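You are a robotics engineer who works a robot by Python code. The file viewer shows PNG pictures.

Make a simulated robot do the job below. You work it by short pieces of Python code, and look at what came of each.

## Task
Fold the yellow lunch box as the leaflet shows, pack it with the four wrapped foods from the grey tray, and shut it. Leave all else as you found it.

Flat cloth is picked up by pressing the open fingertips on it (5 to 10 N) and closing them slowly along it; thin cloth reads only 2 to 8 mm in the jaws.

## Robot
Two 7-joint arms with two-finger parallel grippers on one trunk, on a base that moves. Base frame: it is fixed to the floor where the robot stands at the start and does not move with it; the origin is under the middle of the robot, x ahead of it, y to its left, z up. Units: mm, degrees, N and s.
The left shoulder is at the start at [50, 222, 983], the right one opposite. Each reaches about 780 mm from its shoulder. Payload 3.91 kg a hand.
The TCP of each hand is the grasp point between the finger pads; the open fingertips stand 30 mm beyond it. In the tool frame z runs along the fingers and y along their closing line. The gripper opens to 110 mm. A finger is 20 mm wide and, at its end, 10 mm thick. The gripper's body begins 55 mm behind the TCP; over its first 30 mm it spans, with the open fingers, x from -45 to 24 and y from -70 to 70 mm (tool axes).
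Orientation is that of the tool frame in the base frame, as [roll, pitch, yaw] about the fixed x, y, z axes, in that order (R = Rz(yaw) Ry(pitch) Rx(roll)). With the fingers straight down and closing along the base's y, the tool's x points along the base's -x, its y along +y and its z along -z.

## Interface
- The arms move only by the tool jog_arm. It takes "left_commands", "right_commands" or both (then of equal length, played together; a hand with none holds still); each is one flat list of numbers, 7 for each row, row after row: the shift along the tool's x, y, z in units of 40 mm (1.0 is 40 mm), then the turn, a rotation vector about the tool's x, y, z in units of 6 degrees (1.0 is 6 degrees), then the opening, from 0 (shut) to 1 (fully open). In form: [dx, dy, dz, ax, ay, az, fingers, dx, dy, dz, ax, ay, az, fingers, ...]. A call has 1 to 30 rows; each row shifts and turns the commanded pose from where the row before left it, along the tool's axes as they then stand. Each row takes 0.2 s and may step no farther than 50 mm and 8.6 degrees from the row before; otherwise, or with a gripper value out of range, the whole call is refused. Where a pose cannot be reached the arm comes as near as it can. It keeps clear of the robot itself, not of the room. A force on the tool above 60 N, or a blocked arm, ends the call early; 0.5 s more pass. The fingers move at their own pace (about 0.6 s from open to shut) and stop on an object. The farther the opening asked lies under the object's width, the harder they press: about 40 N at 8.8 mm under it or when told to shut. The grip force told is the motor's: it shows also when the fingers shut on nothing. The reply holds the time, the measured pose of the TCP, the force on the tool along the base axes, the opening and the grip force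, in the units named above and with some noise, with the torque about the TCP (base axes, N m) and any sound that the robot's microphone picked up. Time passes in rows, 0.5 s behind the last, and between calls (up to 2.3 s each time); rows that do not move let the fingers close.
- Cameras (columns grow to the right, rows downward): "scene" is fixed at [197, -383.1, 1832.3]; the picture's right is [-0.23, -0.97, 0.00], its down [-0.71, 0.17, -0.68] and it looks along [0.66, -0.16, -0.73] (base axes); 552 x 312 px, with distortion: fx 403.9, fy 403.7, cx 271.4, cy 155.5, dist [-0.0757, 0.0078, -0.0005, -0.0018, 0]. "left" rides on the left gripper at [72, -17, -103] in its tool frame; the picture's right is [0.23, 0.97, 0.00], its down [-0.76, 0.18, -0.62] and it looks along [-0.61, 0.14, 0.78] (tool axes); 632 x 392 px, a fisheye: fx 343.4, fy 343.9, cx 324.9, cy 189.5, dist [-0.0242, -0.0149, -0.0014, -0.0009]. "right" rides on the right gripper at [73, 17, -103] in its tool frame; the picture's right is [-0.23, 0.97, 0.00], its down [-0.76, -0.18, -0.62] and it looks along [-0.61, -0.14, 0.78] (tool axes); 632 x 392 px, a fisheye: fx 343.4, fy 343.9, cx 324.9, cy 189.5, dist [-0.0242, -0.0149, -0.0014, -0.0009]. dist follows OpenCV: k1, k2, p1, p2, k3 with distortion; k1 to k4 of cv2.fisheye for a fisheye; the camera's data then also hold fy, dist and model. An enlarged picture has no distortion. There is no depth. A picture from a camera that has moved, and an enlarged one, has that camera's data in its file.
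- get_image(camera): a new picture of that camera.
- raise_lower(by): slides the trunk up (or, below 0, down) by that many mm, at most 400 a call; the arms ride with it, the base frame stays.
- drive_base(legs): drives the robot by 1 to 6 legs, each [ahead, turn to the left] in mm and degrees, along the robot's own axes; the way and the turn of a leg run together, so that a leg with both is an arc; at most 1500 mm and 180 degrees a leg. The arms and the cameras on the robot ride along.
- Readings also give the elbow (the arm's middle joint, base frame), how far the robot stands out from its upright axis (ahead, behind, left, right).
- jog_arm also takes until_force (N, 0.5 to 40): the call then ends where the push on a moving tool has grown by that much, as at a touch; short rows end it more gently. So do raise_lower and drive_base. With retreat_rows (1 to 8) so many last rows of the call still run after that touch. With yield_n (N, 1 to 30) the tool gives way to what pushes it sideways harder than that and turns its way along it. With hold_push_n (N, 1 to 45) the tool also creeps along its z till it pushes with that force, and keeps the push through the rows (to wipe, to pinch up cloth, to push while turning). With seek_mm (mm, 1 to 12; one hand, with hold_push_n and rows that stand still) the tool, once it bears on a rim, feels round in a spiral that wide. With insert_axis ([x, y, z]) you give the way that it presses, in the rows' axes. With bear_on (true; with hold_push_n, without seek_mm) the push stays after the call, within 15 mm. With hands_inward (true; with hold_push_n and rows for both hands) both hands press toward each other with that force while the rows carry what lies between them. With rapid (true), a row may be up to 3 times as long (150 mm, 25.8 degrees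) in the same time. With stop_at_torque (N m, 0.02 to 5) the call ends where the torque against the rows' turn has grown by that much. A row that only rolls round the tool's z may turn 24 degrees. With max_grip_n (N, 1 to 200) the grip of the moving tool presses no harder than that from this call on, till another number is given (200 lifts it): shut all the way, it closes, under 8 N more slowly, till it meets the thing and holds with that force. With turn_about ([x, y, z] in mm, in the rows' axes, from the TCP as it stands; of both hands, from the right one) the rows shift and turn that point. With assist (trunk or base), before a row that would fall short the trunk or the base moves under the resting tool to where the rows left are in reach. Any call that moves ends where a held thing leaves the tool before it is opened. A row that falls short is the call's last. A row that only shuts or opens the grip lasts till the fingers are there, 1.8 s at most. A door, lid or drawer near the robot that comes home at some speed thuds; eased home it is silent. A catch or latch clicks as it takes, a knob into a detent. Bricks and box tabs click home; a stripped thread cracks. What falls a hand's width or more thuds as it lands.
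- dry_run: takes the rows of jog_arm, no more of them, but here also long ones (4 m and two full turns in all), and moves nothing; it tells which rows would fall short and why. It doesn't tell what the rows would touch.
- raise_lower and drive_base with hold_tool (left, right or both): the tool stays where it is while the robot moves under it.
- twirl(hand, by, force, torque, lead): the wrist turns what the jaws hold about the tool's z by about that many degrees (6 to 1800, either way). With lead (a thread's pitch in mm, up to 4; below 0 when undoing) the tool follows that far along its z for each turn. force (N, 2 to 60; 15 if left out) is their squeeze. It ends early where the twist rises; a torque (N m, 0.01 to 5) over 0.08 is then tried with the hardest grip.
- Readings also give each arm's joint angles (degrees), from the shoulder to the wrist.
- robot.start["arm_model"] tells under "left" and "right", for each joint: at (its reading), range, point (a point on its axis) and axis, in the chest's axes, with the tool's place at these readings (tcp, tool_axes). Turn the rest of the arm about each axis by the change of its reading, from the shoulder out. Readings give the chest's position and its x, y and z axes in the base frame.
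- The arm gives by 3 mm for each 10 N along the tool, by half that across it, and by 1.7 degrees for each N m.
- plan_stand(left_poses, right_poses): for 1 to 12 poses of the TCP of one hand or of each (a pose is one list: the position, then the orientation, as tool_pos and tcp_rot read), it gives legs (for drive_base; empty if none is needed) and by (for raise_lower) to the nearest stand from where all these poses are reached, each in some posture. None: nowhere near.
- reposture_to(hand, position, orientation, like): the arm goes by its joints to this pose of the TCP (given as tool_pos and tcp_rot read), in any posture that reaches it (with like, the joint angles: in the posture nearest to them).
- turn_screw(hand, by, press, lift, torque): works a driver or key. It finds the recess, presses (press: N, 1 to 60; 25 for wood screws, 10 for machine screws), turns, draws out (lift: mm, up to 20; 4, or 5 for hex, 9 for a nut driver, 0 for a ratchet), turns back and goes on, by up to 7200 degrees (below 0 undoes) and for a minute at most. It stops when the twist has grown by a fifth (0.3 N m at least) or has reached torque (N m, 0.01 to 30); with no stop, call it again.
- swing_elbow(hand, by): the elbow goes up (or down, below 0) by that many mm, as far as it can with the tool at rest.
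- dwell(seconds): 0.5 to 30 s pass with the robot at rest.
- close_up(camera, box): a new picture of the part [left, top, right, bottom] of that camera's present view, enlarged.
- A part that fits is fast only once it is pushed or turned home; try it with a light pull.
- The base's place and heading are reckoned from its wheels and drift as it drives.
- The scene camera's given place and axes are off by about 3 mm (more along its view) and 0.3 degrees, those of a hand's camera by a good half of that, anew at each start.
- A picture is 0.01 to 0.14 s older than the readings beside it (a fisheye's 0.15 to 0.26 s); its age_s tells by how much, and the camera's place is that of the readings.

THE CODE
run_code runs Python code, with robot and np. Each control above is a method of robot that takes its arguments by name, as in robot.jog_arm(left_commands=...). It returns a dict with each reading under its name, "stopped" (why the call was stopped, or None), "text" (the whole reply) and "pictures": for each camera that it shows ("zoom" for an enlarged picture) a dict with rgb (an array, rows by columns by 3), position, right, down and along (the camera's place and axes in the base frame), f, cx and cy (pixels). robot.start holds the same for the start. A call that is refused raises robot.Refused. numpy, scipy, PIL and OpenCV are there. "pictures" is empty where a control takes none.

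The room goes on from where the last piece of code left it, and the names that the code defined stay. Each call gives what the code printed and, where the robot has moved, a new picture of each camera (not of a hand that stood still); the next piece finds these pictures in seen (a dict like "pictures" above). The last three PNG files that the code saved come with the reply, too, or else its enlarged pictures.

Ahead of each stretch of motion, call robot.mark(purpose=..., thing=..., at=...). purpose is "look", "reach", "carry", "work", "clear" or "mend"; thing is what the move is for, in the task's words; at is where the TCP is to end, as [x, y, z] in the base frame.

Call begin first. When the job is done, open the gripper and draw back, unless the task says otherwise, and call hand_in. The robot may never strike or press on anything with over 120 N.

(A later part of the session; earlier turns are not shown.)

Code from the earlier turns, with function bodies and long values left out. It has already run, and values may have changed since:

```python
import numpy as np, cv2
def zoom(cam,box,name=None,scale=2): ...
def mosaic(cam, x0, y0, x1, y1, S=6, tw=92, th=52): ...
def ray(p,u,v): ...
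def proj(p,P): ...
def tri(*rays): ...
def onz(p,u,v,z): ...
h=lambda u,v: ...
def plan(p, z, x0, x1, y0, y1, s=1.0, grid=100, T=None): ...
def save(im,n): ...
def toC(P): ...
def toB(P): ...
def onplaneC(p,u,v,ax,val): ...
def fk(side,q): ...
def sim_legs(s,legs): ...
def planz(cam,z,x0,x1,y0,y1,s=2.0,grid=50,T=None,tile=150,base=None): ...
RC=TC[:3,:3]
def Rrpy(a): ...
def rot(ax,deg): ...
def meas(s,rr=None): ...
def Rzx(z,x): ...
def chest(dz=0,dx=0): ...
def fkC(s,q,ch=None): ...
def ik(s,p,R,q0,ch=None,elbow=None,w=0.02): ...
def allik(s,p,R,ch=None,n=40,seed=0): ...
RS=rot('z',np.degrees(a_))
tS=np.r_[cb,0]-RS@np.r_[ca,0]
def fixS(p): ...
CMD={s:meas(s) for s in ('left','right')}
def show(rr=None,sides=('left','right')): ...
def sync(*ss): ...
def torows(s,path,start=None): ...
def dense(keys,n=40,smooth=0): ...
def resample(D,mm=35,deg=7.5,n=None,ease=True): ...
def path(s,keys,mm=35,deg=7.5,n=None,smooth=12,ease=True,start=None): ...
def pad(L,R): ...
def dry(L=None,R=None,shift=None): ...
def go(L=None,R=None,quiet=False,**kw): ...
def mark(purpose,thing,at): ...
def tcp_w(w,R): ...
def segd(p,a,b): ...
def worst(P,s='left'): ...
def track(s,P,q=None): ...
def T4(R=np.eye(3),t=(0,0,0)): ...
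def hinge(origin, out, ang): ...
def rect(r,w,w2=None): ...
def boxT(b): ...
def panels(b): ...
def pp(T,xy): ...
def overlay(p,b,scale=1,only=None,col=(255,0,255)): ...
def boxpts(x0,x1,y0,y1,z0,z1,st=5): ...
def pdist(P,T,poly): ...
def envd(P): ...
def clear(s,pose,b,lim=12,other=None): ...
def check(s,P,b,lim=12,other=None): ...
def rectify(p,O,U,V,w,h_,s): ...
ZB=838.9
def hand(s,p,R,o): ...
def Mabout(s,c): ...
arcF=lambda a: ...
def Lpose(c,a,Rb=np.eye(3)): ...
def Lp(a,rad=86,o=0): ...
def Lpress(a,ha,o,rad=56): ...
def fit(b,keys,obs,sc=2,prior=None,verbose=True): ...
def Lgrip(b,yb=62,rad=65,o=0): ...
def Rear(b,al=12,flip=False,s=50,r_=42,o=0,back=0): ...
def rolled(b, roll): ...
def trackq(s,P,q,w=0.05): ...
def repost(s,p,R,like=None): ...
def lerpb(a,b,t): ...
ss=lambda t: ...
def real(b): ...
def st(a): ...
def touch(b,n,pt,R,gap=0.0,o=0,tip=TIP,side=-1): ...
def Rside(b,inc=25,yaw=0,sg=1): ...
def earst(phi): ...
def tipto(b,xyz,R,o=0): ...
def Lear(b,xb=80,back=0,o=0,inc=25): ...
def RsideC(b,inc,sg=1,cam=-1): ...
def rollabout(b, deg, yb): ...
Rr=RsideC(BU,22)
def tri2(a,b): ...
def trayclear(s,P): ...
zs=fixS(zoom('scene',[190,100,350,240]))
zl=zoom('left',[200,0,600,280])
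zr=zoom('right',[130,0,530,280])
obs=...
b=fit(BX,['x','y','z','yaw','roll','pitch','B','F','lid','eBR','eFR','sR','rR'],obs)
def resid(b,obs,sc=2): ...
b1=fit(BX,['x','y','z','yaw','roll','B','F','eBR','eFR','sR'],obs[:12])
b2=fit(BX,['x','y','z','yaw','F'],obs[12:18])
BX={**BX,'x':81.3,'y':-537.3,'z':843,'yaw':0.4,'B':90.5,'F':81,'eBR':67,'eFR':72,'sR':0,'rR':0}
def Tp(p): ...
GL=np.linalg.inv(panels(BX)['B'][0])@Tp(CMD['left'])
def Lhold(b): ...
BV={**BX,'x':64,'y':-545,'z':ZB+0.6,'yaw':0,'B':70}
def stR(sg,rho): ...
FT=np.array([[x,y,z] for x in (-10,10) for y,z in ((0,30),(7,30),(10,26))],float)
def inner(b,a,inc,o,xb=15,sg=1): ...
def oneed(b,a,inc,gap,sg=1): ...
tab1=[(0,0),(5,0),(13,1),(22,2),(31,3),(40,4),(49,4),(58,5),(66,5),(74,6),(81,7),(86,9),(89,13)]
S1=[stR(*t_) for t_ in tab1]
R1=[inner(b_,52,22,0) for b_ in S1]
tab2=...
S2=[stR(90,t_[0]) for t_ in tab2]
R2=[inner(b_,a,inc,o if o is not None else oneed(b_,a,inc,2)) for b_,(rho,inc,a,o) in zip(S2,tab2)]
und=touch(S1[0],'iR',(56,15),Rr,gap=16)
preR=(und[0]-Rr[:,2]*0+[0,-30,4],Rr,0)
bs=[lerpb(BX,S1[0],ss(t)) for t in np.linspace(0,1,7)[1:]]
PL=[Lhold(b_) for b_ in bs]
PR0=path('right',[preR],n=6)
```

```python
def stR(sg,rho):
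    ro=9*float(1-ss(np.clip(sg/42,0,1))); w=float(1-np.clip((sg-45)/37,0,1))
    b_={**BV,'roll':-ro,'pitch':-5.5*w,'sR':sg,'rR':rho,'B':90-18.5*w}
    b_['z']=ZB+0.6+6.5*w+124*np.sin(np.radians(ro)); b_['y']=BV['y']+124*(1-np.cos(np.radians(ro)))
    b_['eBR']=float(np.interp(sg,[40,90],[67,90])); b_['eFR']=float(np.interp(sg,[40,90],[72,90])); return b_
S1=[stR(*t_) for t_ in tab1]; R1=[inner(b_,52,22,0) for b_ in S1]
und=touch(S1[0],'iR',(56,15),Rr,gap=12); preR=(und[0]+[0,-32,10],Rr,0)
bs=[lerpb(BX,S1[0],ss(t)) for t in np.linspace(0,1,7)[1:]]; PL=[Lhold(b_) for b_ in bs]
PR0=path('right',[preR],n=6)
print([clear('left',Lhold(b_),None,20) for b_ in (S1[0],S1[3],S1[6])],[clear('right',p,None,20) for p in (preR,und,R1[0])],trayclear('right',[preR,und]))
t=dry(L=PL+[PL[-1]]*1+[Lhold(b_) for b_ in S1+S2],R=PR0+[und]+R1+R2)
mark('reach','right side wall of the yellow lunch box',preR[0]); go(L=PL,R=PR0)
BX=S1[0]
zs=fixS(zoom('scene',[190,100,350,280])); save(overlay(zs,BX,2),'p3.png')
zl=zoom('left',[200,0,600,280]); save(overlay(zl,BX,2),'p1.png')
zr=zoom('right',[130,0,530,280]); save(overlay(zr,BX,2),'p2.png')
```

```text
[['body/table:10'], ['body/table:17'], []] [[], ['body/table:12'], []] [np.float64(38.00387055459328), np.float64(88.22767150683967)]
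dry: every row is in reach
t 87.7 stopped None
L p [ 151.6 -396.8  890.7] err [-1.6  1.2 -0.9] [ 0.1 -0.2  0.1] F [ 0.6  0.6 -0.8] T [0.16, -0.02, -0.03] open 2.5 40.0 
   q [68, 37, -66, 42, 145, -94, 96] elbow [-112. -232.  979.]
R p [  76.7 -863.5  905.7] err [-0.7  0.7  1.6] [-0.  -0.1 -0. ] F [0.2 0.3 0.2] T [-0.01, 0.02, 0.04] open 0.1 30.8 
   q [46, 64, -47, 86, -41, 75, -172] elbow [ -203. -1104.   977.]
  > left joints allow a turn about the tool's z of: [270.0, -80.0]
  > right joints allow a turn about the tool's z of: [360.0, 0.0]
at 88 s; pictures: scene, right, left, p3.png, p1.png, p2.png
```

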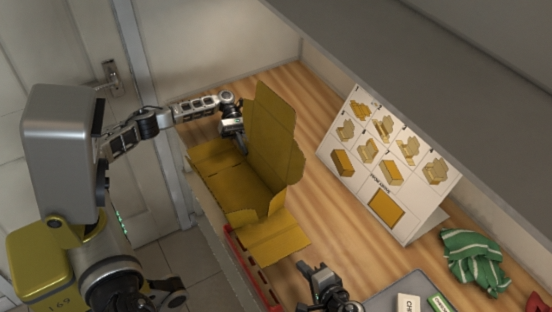

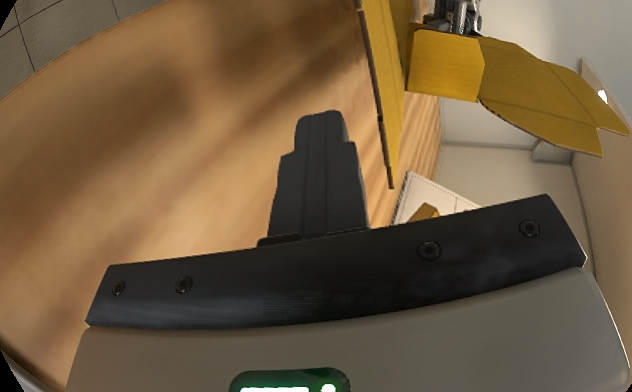

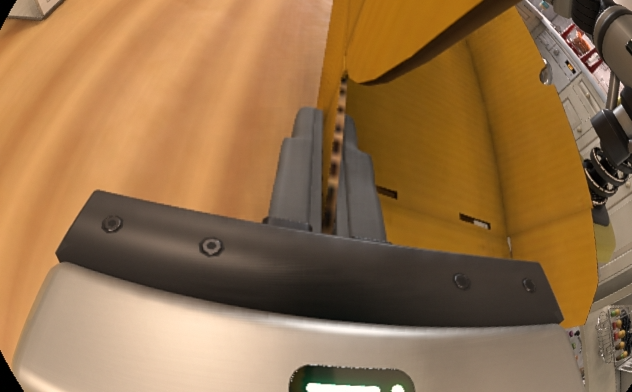

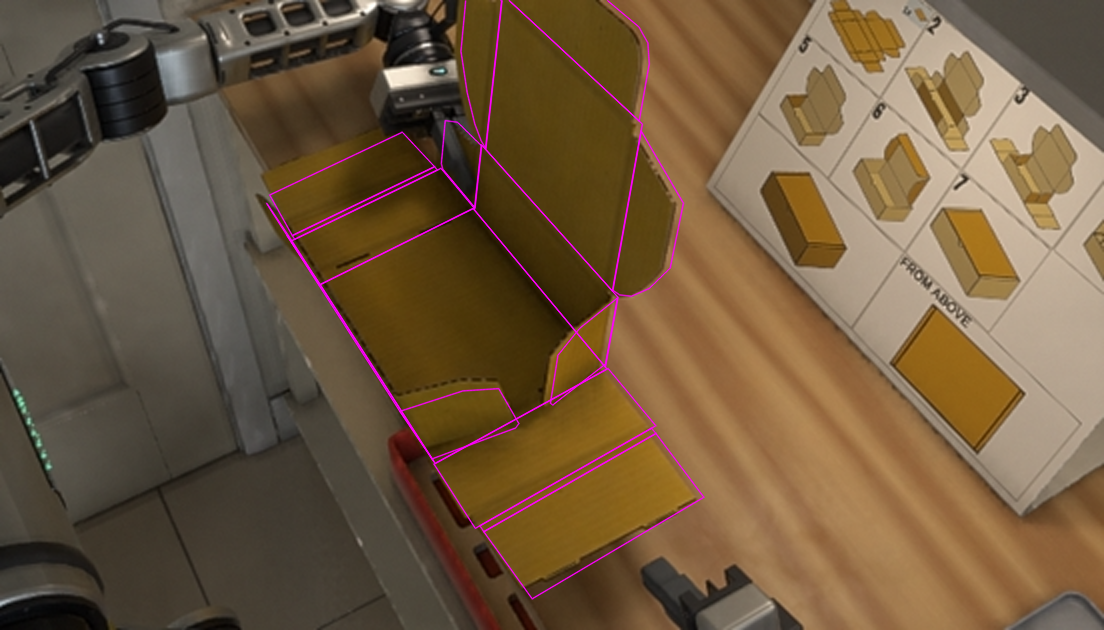

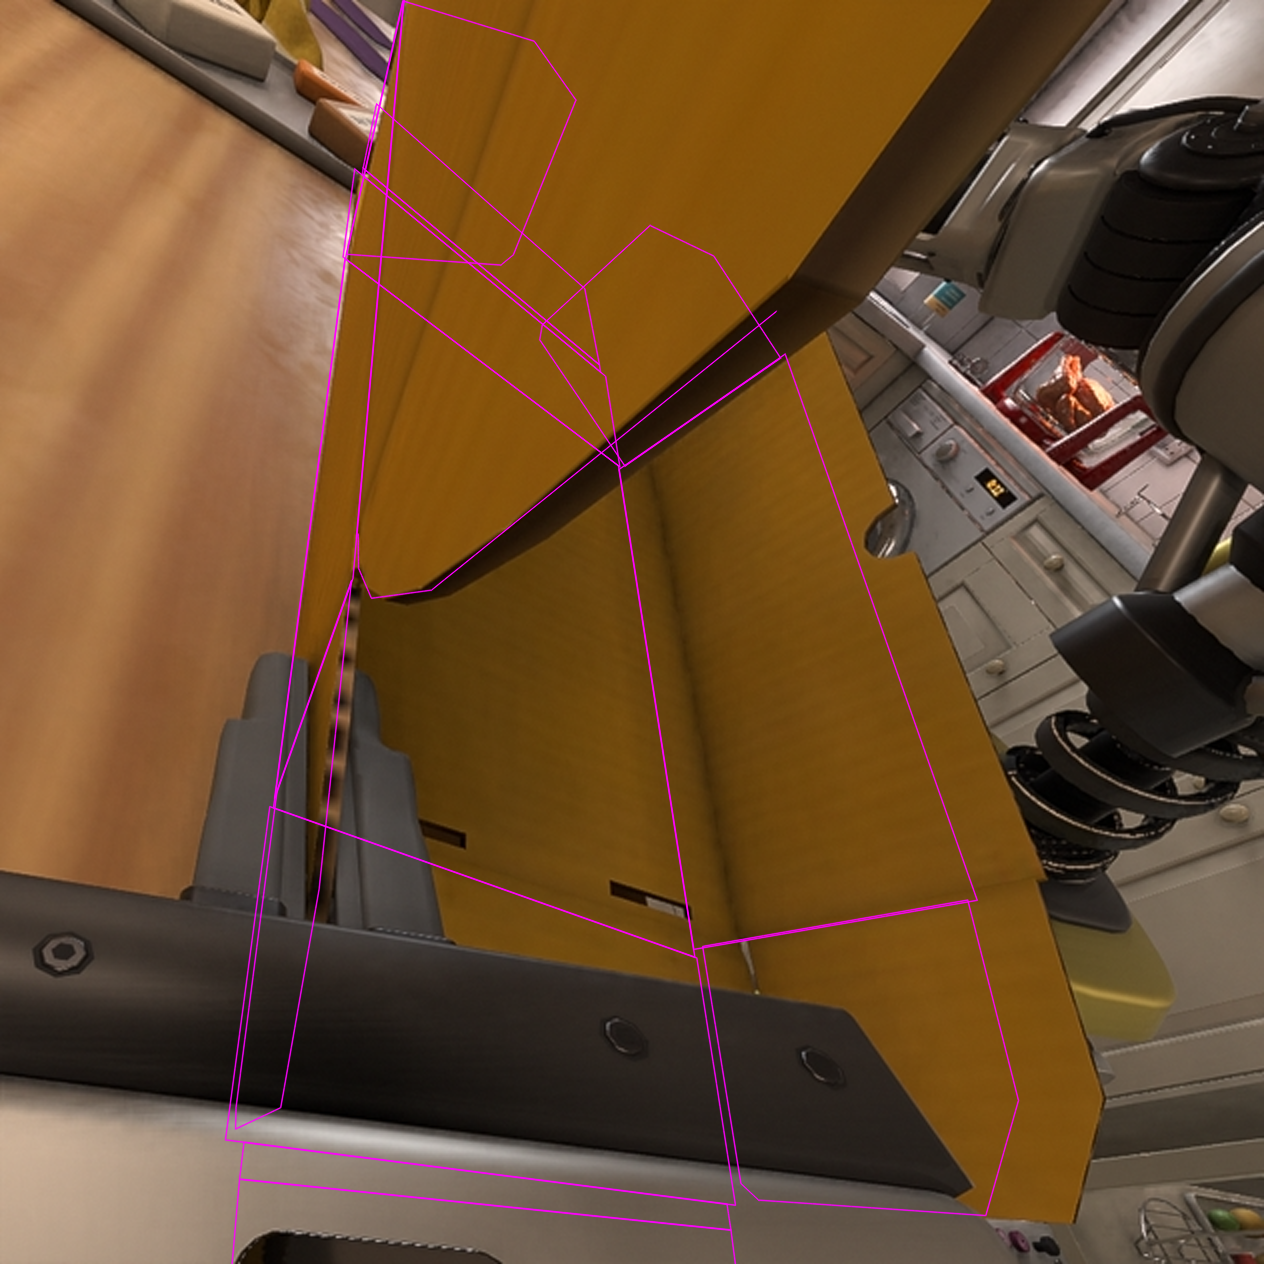

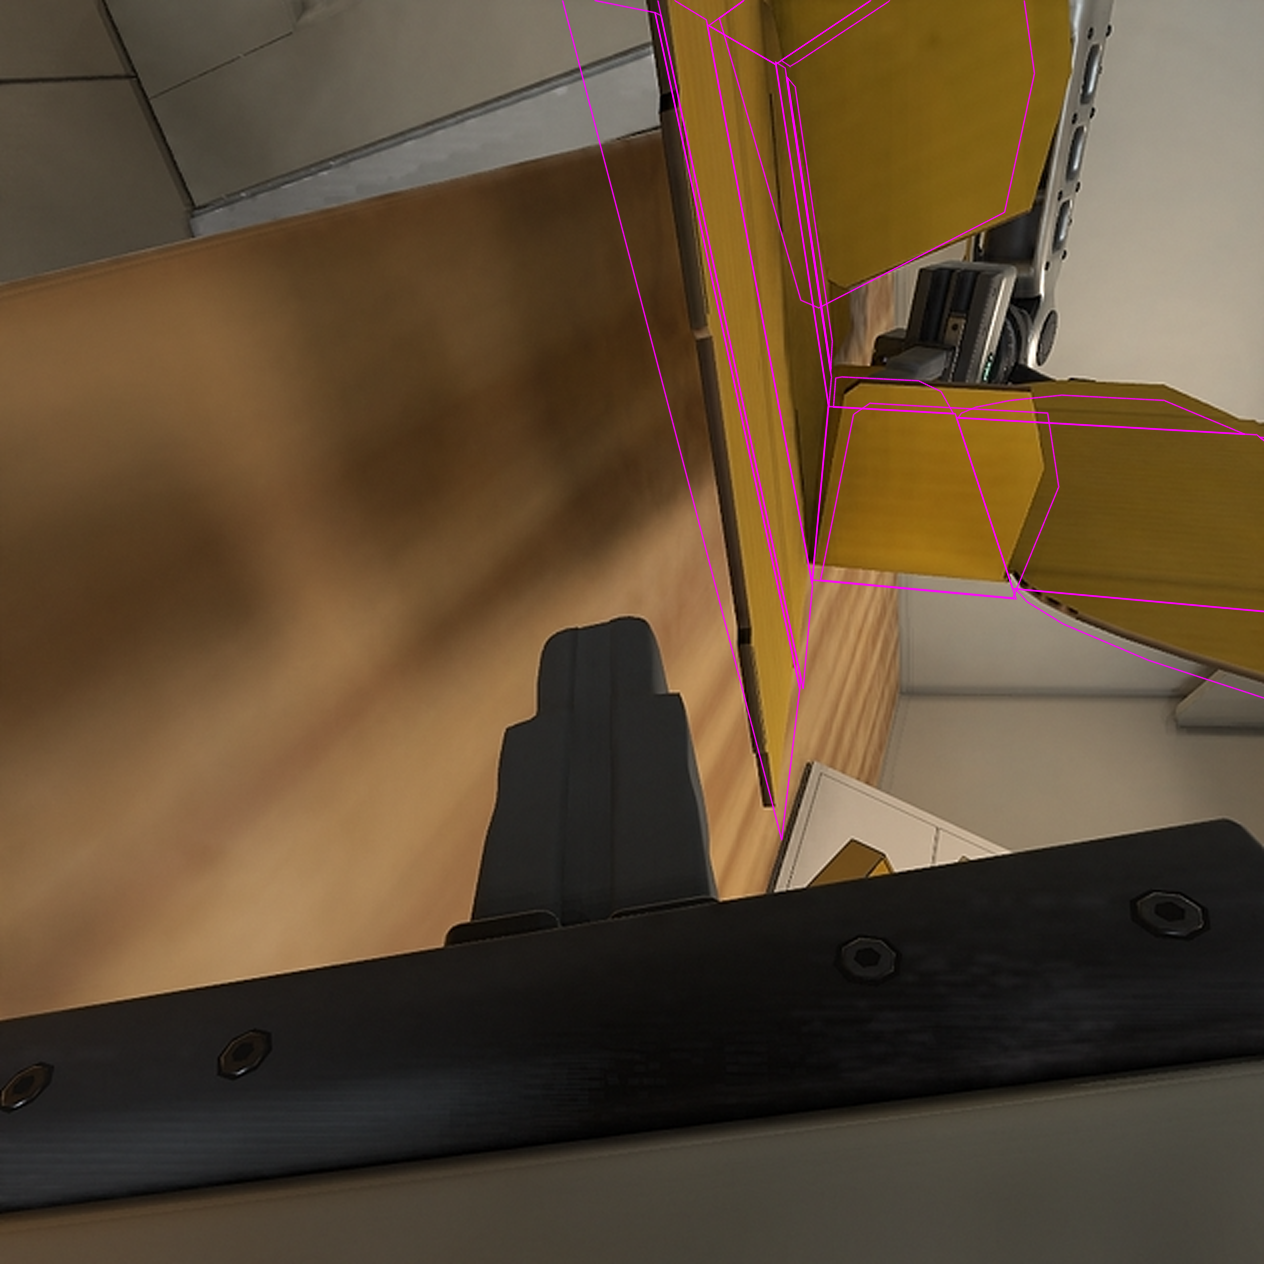

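```python
obs=[(zr,(772,805),'iR',(71.5,74),1.4),(zr,(712,336),'iR',(71.5,-27),1.4),(zr,(1030,391),'eBR',(75,56),-1.4),(zr,(1044,466),'eBR',(50,68.3),-1.4),(zr,(1006,581),'eBR',(0,71.5),-1.4),(zr,(823,566),'eBR',(0,3),-1.4),(zr,(843,290),'eFR',(75,-7),-1.4),(zr,(1032,210),'eFR',(75,-56),-1.4),
(zl,(610,894),'base',(-25,119.2),1.4),(zl,(466,848),'base',(25,119.2),1.4),(zl,(1043,879),'F',(73.3,-121.5),0),(zl,(357,572),'B',(72.5,121.5),0),(zl,(744,941),'base',(-80,121.5),0),
(zs,(394,394),'F',(73.3,121.5)),(zs,(675,203),'dR',(64.5,126)),(zs,(524,586),'iR',(71.5,-74),1.4),(zs,(696,494),'iR',(71.5,74),1.4),(zs,(608,298),'B',(72.5,-121.5))]
b=fit(BX,['x','y','z','yaw','roll','pitch','B','F','eBR','eFR','sR'],obs); resid(b,obs)
print(panels(b)['B'][0][:3,3],panels(BX)['B'][0][:3,3])
```

```text
{'x': 62.0, 'y': -539.1, 'z': 872.0, 'yaw': -1.3, 'roll': -8.4, 'pitch': -0.6, 'B': 77.8, 'F': 80.5, 'eBR': 70.4, 'eFR': 72.1, 'sR': 0.2} rms 1.4 max 2.8
(772, 805) iR (71.5, 74) [-2.5  1.6 -1.8]
(712, 336) iR (71.5, -27) [ 0.9 -0.2 -0. ]
(1030, 391) eBR (75, 56) [ 0.6 -0.2 -1.7]
(1044, 466) eBR (50, 68.3) [-0.2  0.1 -2. ]
(1006, 581) eBR (0, 71.5) [-2.   1.  -1.7]
(823, 566) eBR (0, 3) [-1.9  1.4  2.3]
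(843, 290) eFR (75, -7) [-0.2 -0.  -0.3]
(1032, 210) eFR (75, -56) [-0.1  0.  -1.2]
(610, 894) base (-25, 119.2) [ 0.7 -1.7  0.5]
(466, 848) base (25, 119.2) [ 1.3 -1.6  0.2]
(1043, 879) F (73.3, -121.5) [ 1.1 -2.5 -0.4]
(357, 572) B (72.5, 121.5) [ 2.4 -1.   0.2]
(744, 941) base (-80, 121.5) [-0.2 -2.4  2.2]
(394, 394) F (73.3, 121.5) [-2.1  0.6 -0.1]
(675, 203) dR (64.5, 126) [1.9 1.5 2.2]
(524, 586) iR (71.5, -74) [ 1.9 -0.4  0.3]
(696, 494) iR (71.5, 74) [0.6 1.9 1.1]
(608, 298) B (72.5, -121.5) [-2.4  1.8  0.1]
[ 142.  -541.   872.9] [ 143.6 -543.5  873.1]
at 88 s; pictures: none, as the robot has not moved
```

```python
OFF=dict(x=-2,y=4.5,z=0.5)
def rr(b): return {**b,'x':b['x']+OFF['x'],'y':b['y']+OFF['y'],'z':b['z']+OFF['z']}
XB=25
und=touch(rr(S1[0]),'iR',(54,XB),Rr,gap=6)
R1=[inner(rr(b_),52,22,0,XB) for b_ in S1]
PU=path('right',[und],n=2,ease=False)
LL=[Lhold(S1[0])]*2+[Lhold(b_) for b_ in S1]
t=dry(L=LL,R=PU+R1)
mark('work','right side wall of the yellow lunch box',R1[-1][0]); go(L=LL,R=PU+R1)
BX=rr(S1[-1])
zs=fixS(zoom('scene',[190,100,350,280])); save(overlay(zs,BX,2),'p3.png')
zl=zoom('left',[200,0,600,280]); save(overlay(zl,BX,2),'p1.png')
zr=zoom('right',[130,0,530,280]); save(overlay(zr,BX,2),'p2.png')
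```

```text
dry: every row is in reach
t 91.1 stopped None
L p [ 141.2 -402.5  883.6] err [-0.8  1.6  2.5] [-0.1  0.   0.2] F [0.5 0.6 3.5] T [-0.4, 0.02, -0.02] open 2.5 40.0 
   q [65, 46, -65, 62, 137, -79, 92] elbow [-147. -194.  984.]
R p [  87.3 -686.3  977.7] err [ 0.3 -0.3  0.6] [-0.2 -0.1  0.1] F [ 0.6 -1.2 -0.5] T [0.0, 0.0, -0.03] open 0.1 31.0 
   q [61, 46, -54, 98, -58, 59, -143] elbow [ -124. -1046.   975.]
  > left joints allow a turn about the tool's z of: [270.0, -90.0]
  > right joints allow a turn about the tool's z of: [360.0, -30.0]
at 91 s; pictures: scene, right, left, p3.png, p1.png, p2.png
```

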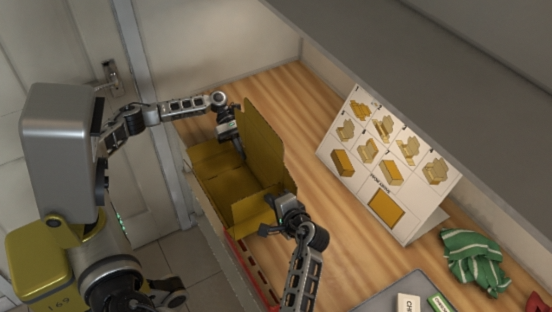

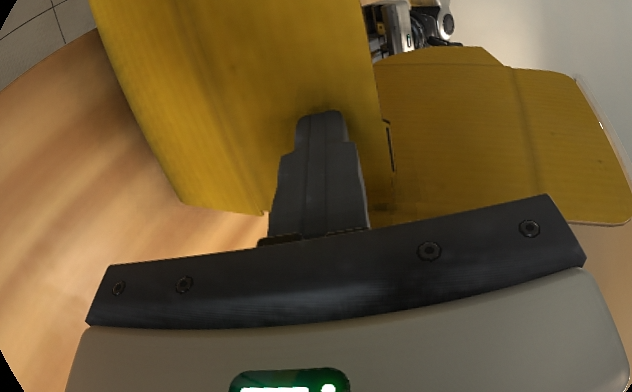

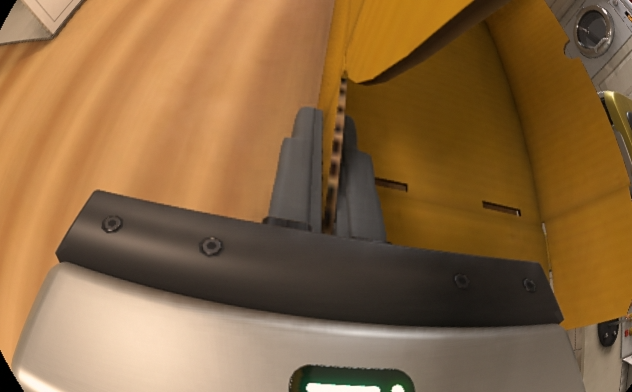

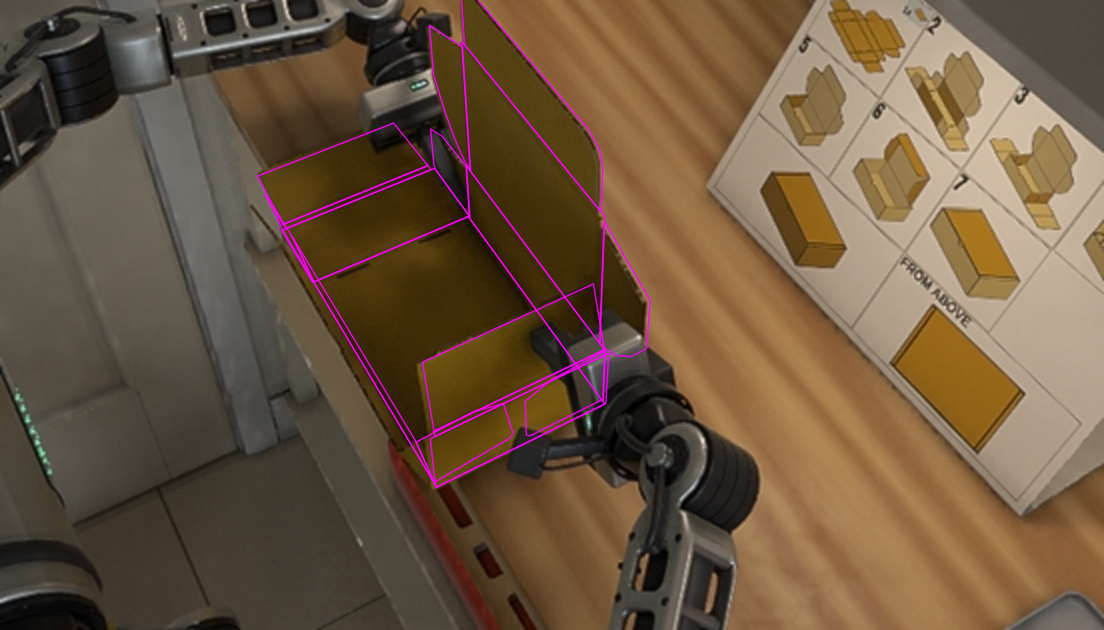

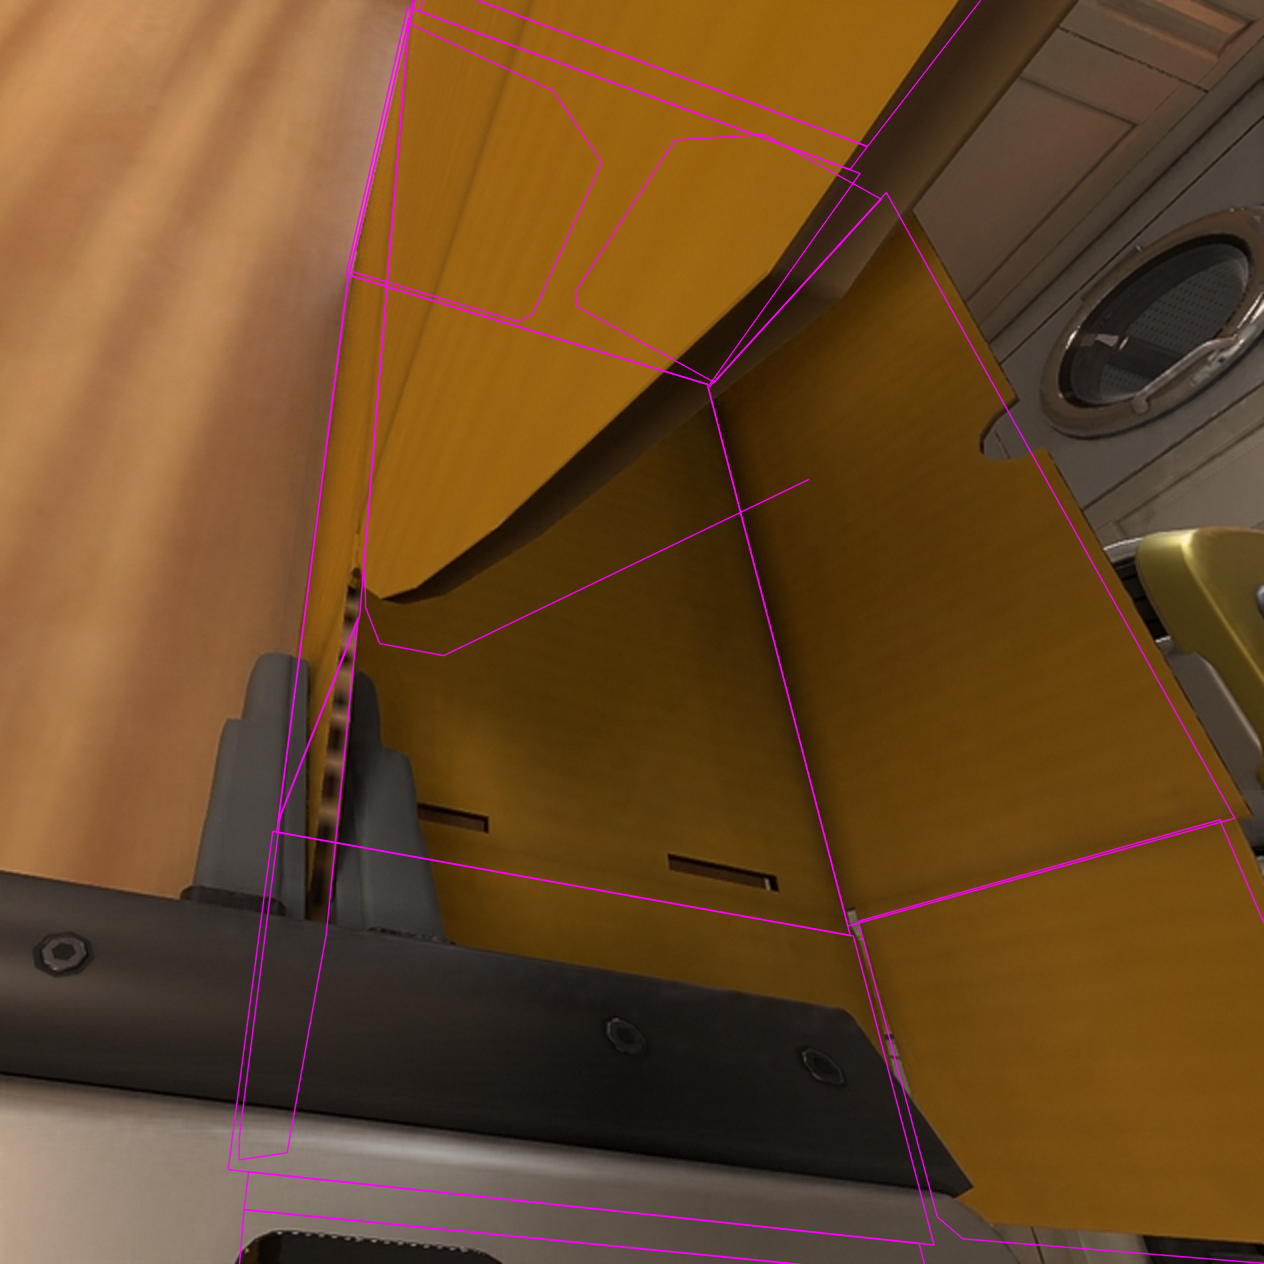

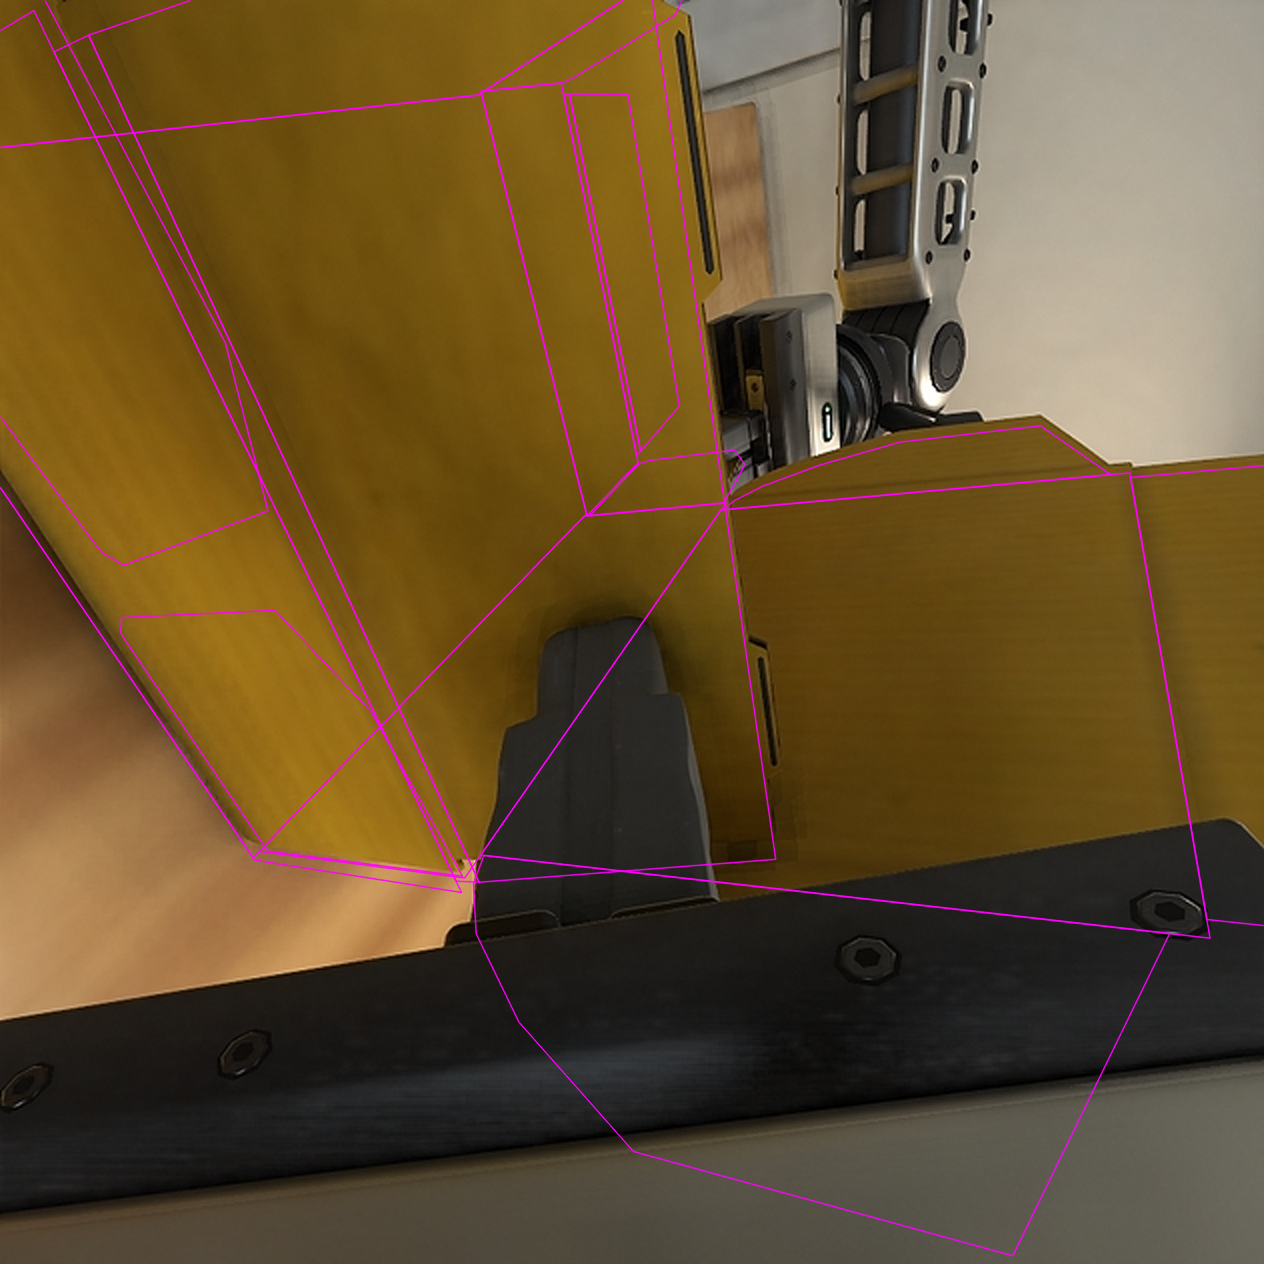

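```python
def lagopen(P,o0,f=0.6):
    os=[o0]+[p[2] for p in P]
    return [(p[0],p[1],os[i+1]*(1-f)+os[i]*f) for i,p in enumerate(P)]+[P[-1]]
tab2=[(20,24,52,8),(29,29,53,22),(38,35,54,37),(48,42,54,51),(58,49,53,None),(68,56,52,None),(78,63,51,None),(87,69,49,None),(93,73,48,None)]
S2=[rr(stR(90,t_[0])) for t_ in tab2]
R2=[inner(b_,a,inc,o if o is not None else oneed(b_,a,inc,2),XB) for b_,(rho,inc,a,o) in zip(S2,tab2)]
print([round(p[2]) for p in R2]); check('right',R2,S2,1.5)
R2=lagopen(R2,0)
t=dry(R=R2)
mark('work','right side wall of the yellow lunch box',R2[-1][0]); go(R=R2+[R2[-1]])
BX={**S2[-1],'F':76}
zs=fixS(zoom('scene',[205,150,305,250])); save(overlay(zs,BX,2),'p3.png')
zr=zoom('right',[130,0,530,280]); save(overlay(zr,BX,2),'p2.png')
zl=zoom('left',[200,0,600,280]); save(overlay(zl,BX,2),'p1.png')
```

```text
[8, 22, 37, 51, 61, 60, 58, 55, 53]
0 [  87. -679.  973.] f+/iR:1
1 [  87. -673.  967.] f+/iR:1 f-/iR:1
2 [  87. -669.  961.] f+/iR:1 f-/iR:1
3 [  87. -666.  954.] f+/iR:1 f-/sR:1 f-/tR:0
4 [  87. -665.  948.] f+/iR:1
5 [  87. -660.  946.] f+/iR:1
6 [  87. -656.  943.] f+/iR:1
7 [  87. -653.  940.] f+/iR:1
8 [  87. -651.  938.] f+/iR:1
dry: every row is in reach
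t 94.0 stopped None
L p [ 140.9 -402.1  883.6] err [-1.1  2.   2.5] [-0.2  0.   0.3] F [0.8 0.3 3.9] T [-0.38, 0.05, 0.0] open 2.5 40.2 
   q [65, 46, -65, 62, 137, -79, 92] elbow [-147. -194.  984.]
R p [  86.3 -650.6  941.8] err [-0.7  0.8  3.7] [ 0.4 -0.3 -0.2] F [-0.8 -0.7  7.3] T [0.22, 0.02, 0.03] open 53.3 1.6 
   q [88, 27, -77, 91, -85, 86, -114] elbow [ -49. -956. 1063.]
  > right joints allow a turn about the tool's z of: [290.0, -50.0]
at 94 s; pictures: scene, right, p3.png, p2.png, p1.png
```

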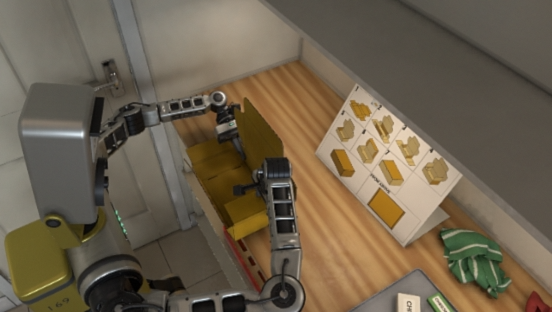

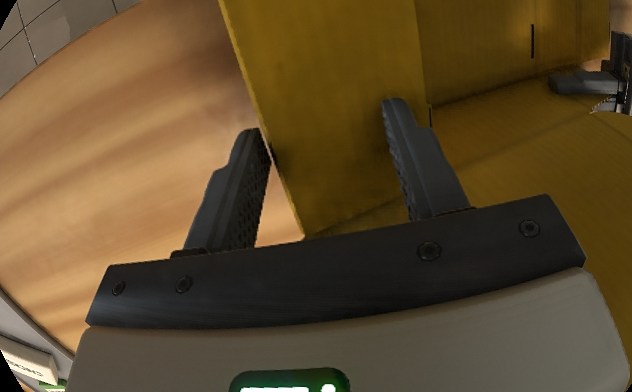

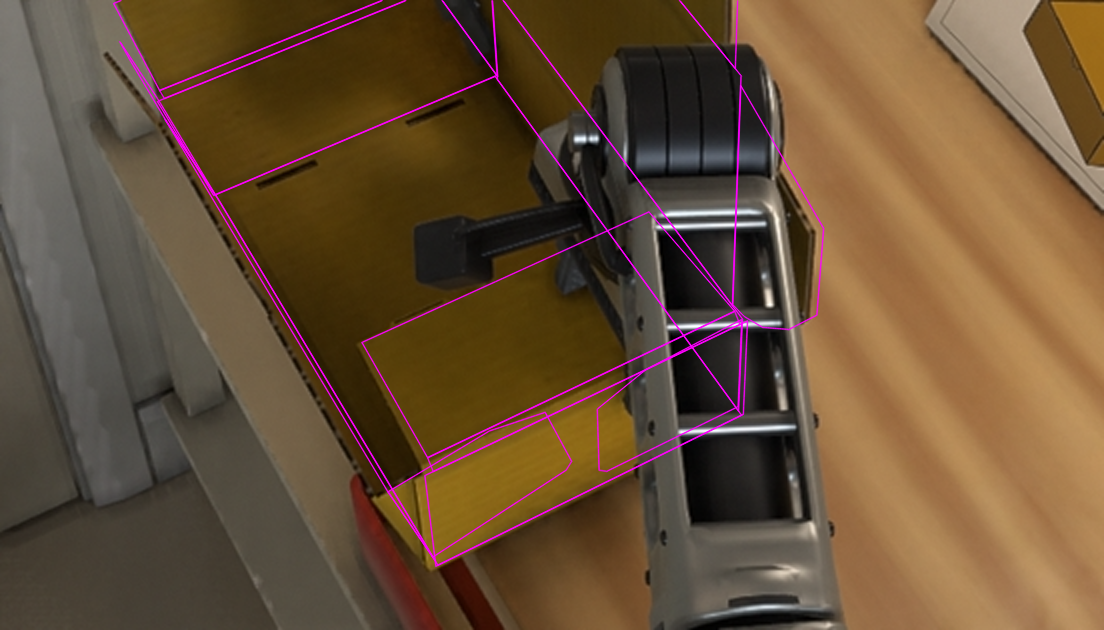

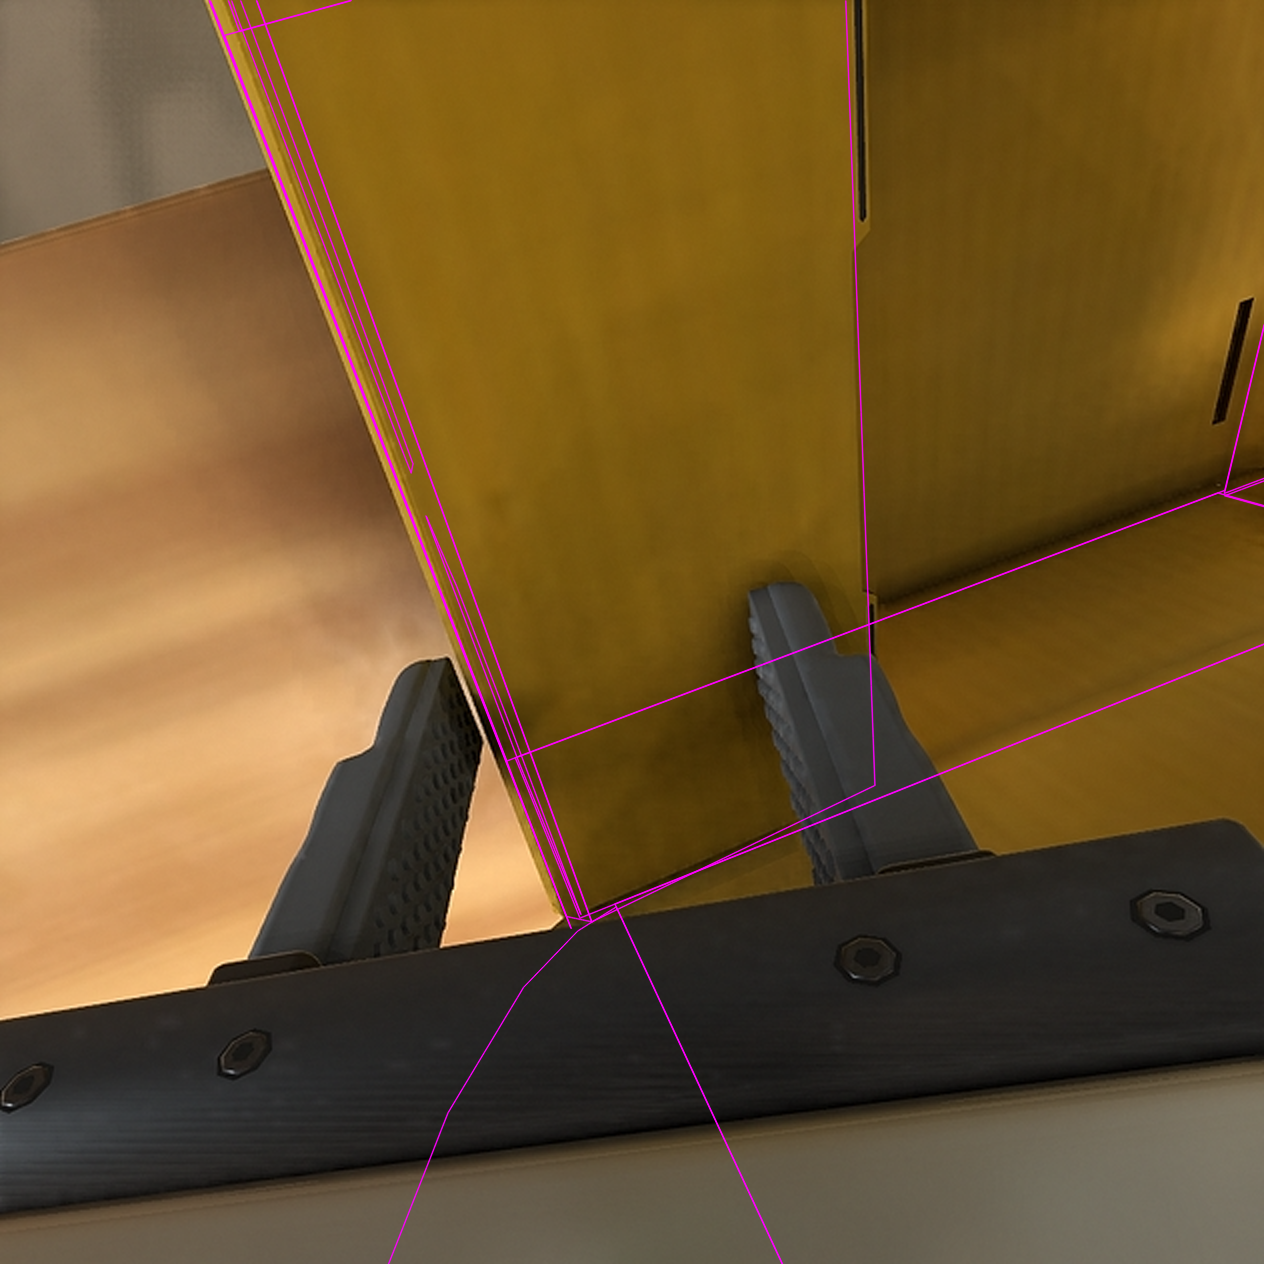

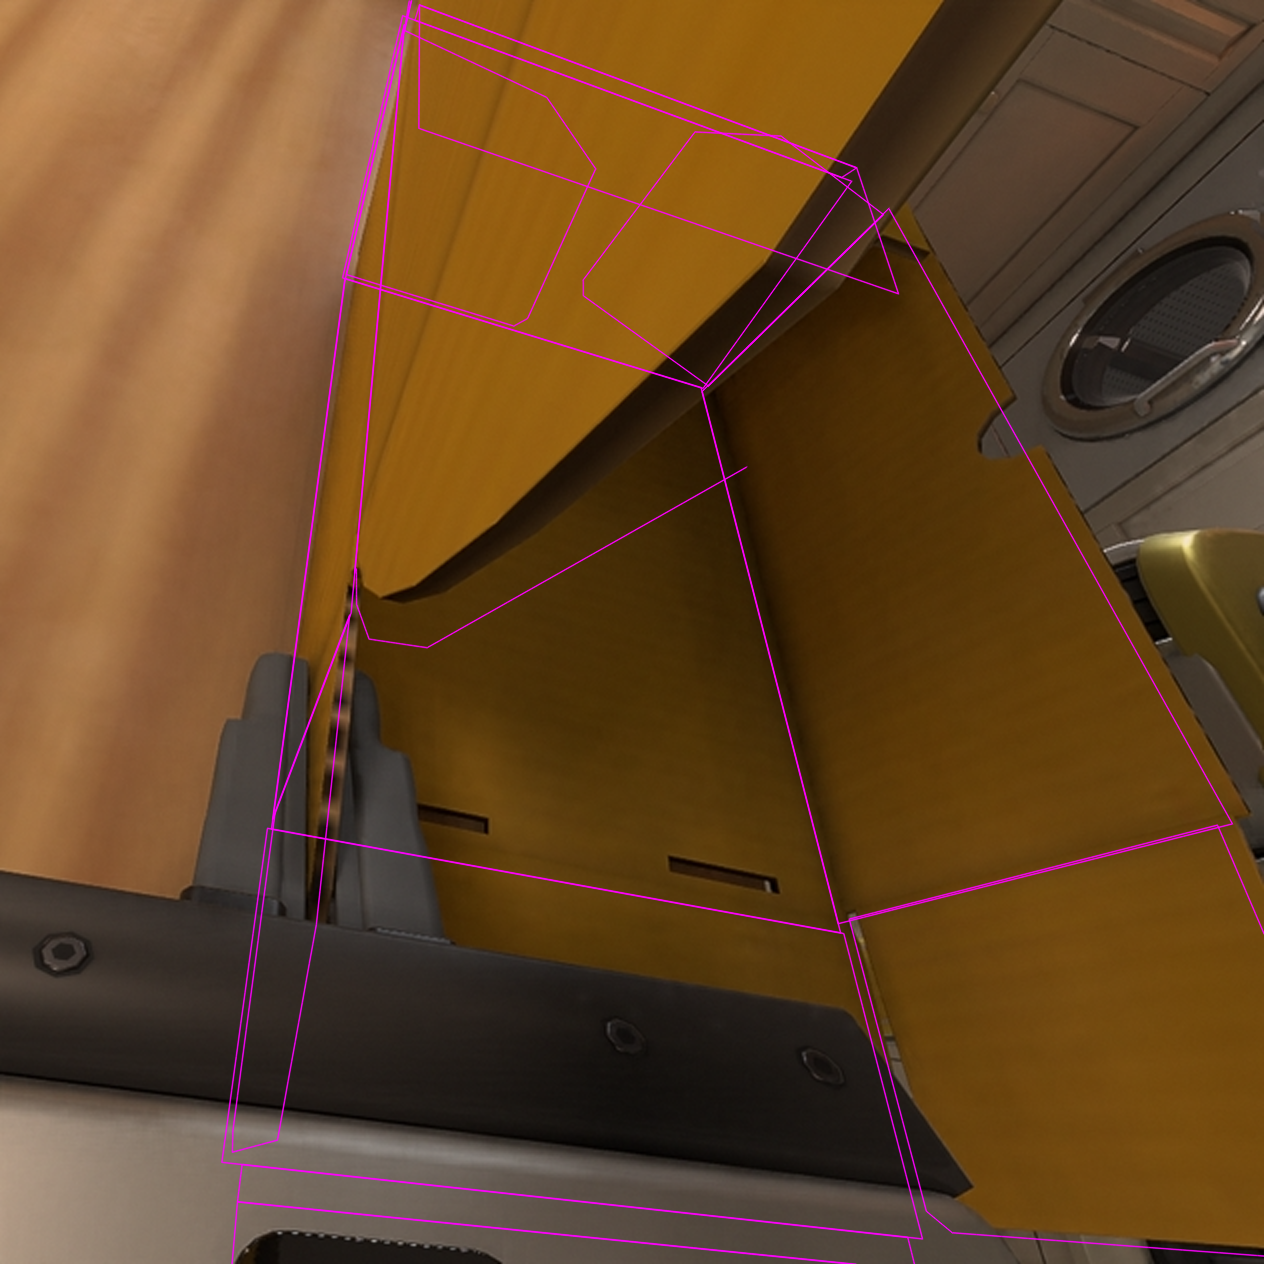

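```python
uv=proj(robot.get_image(camera='scene')['pictures']['scene'],toB(RS.T@(pp(panels(BX)['sR'][0],(60,-75))[0]-tS))); print(uv)
zs2=fixS(zoom('scene',[uv[0]-24,uv[1]-20,uv[0]+24,uv[1]+16])); save(cv2.resize(zs2['rgb'],None,fx=2.5,fy=2.5,interpolation=cv2.INTER_CUBIC),'p3.png')
z2=zoom('right',[255,180,345,250],'p2.png',2)
z3=zoom('right',[200,0,280,70],'p1.png',2)
```

```text
[236.9 227.5]
at 94 s; pictures: p3.png, p2.png, p1.png
```

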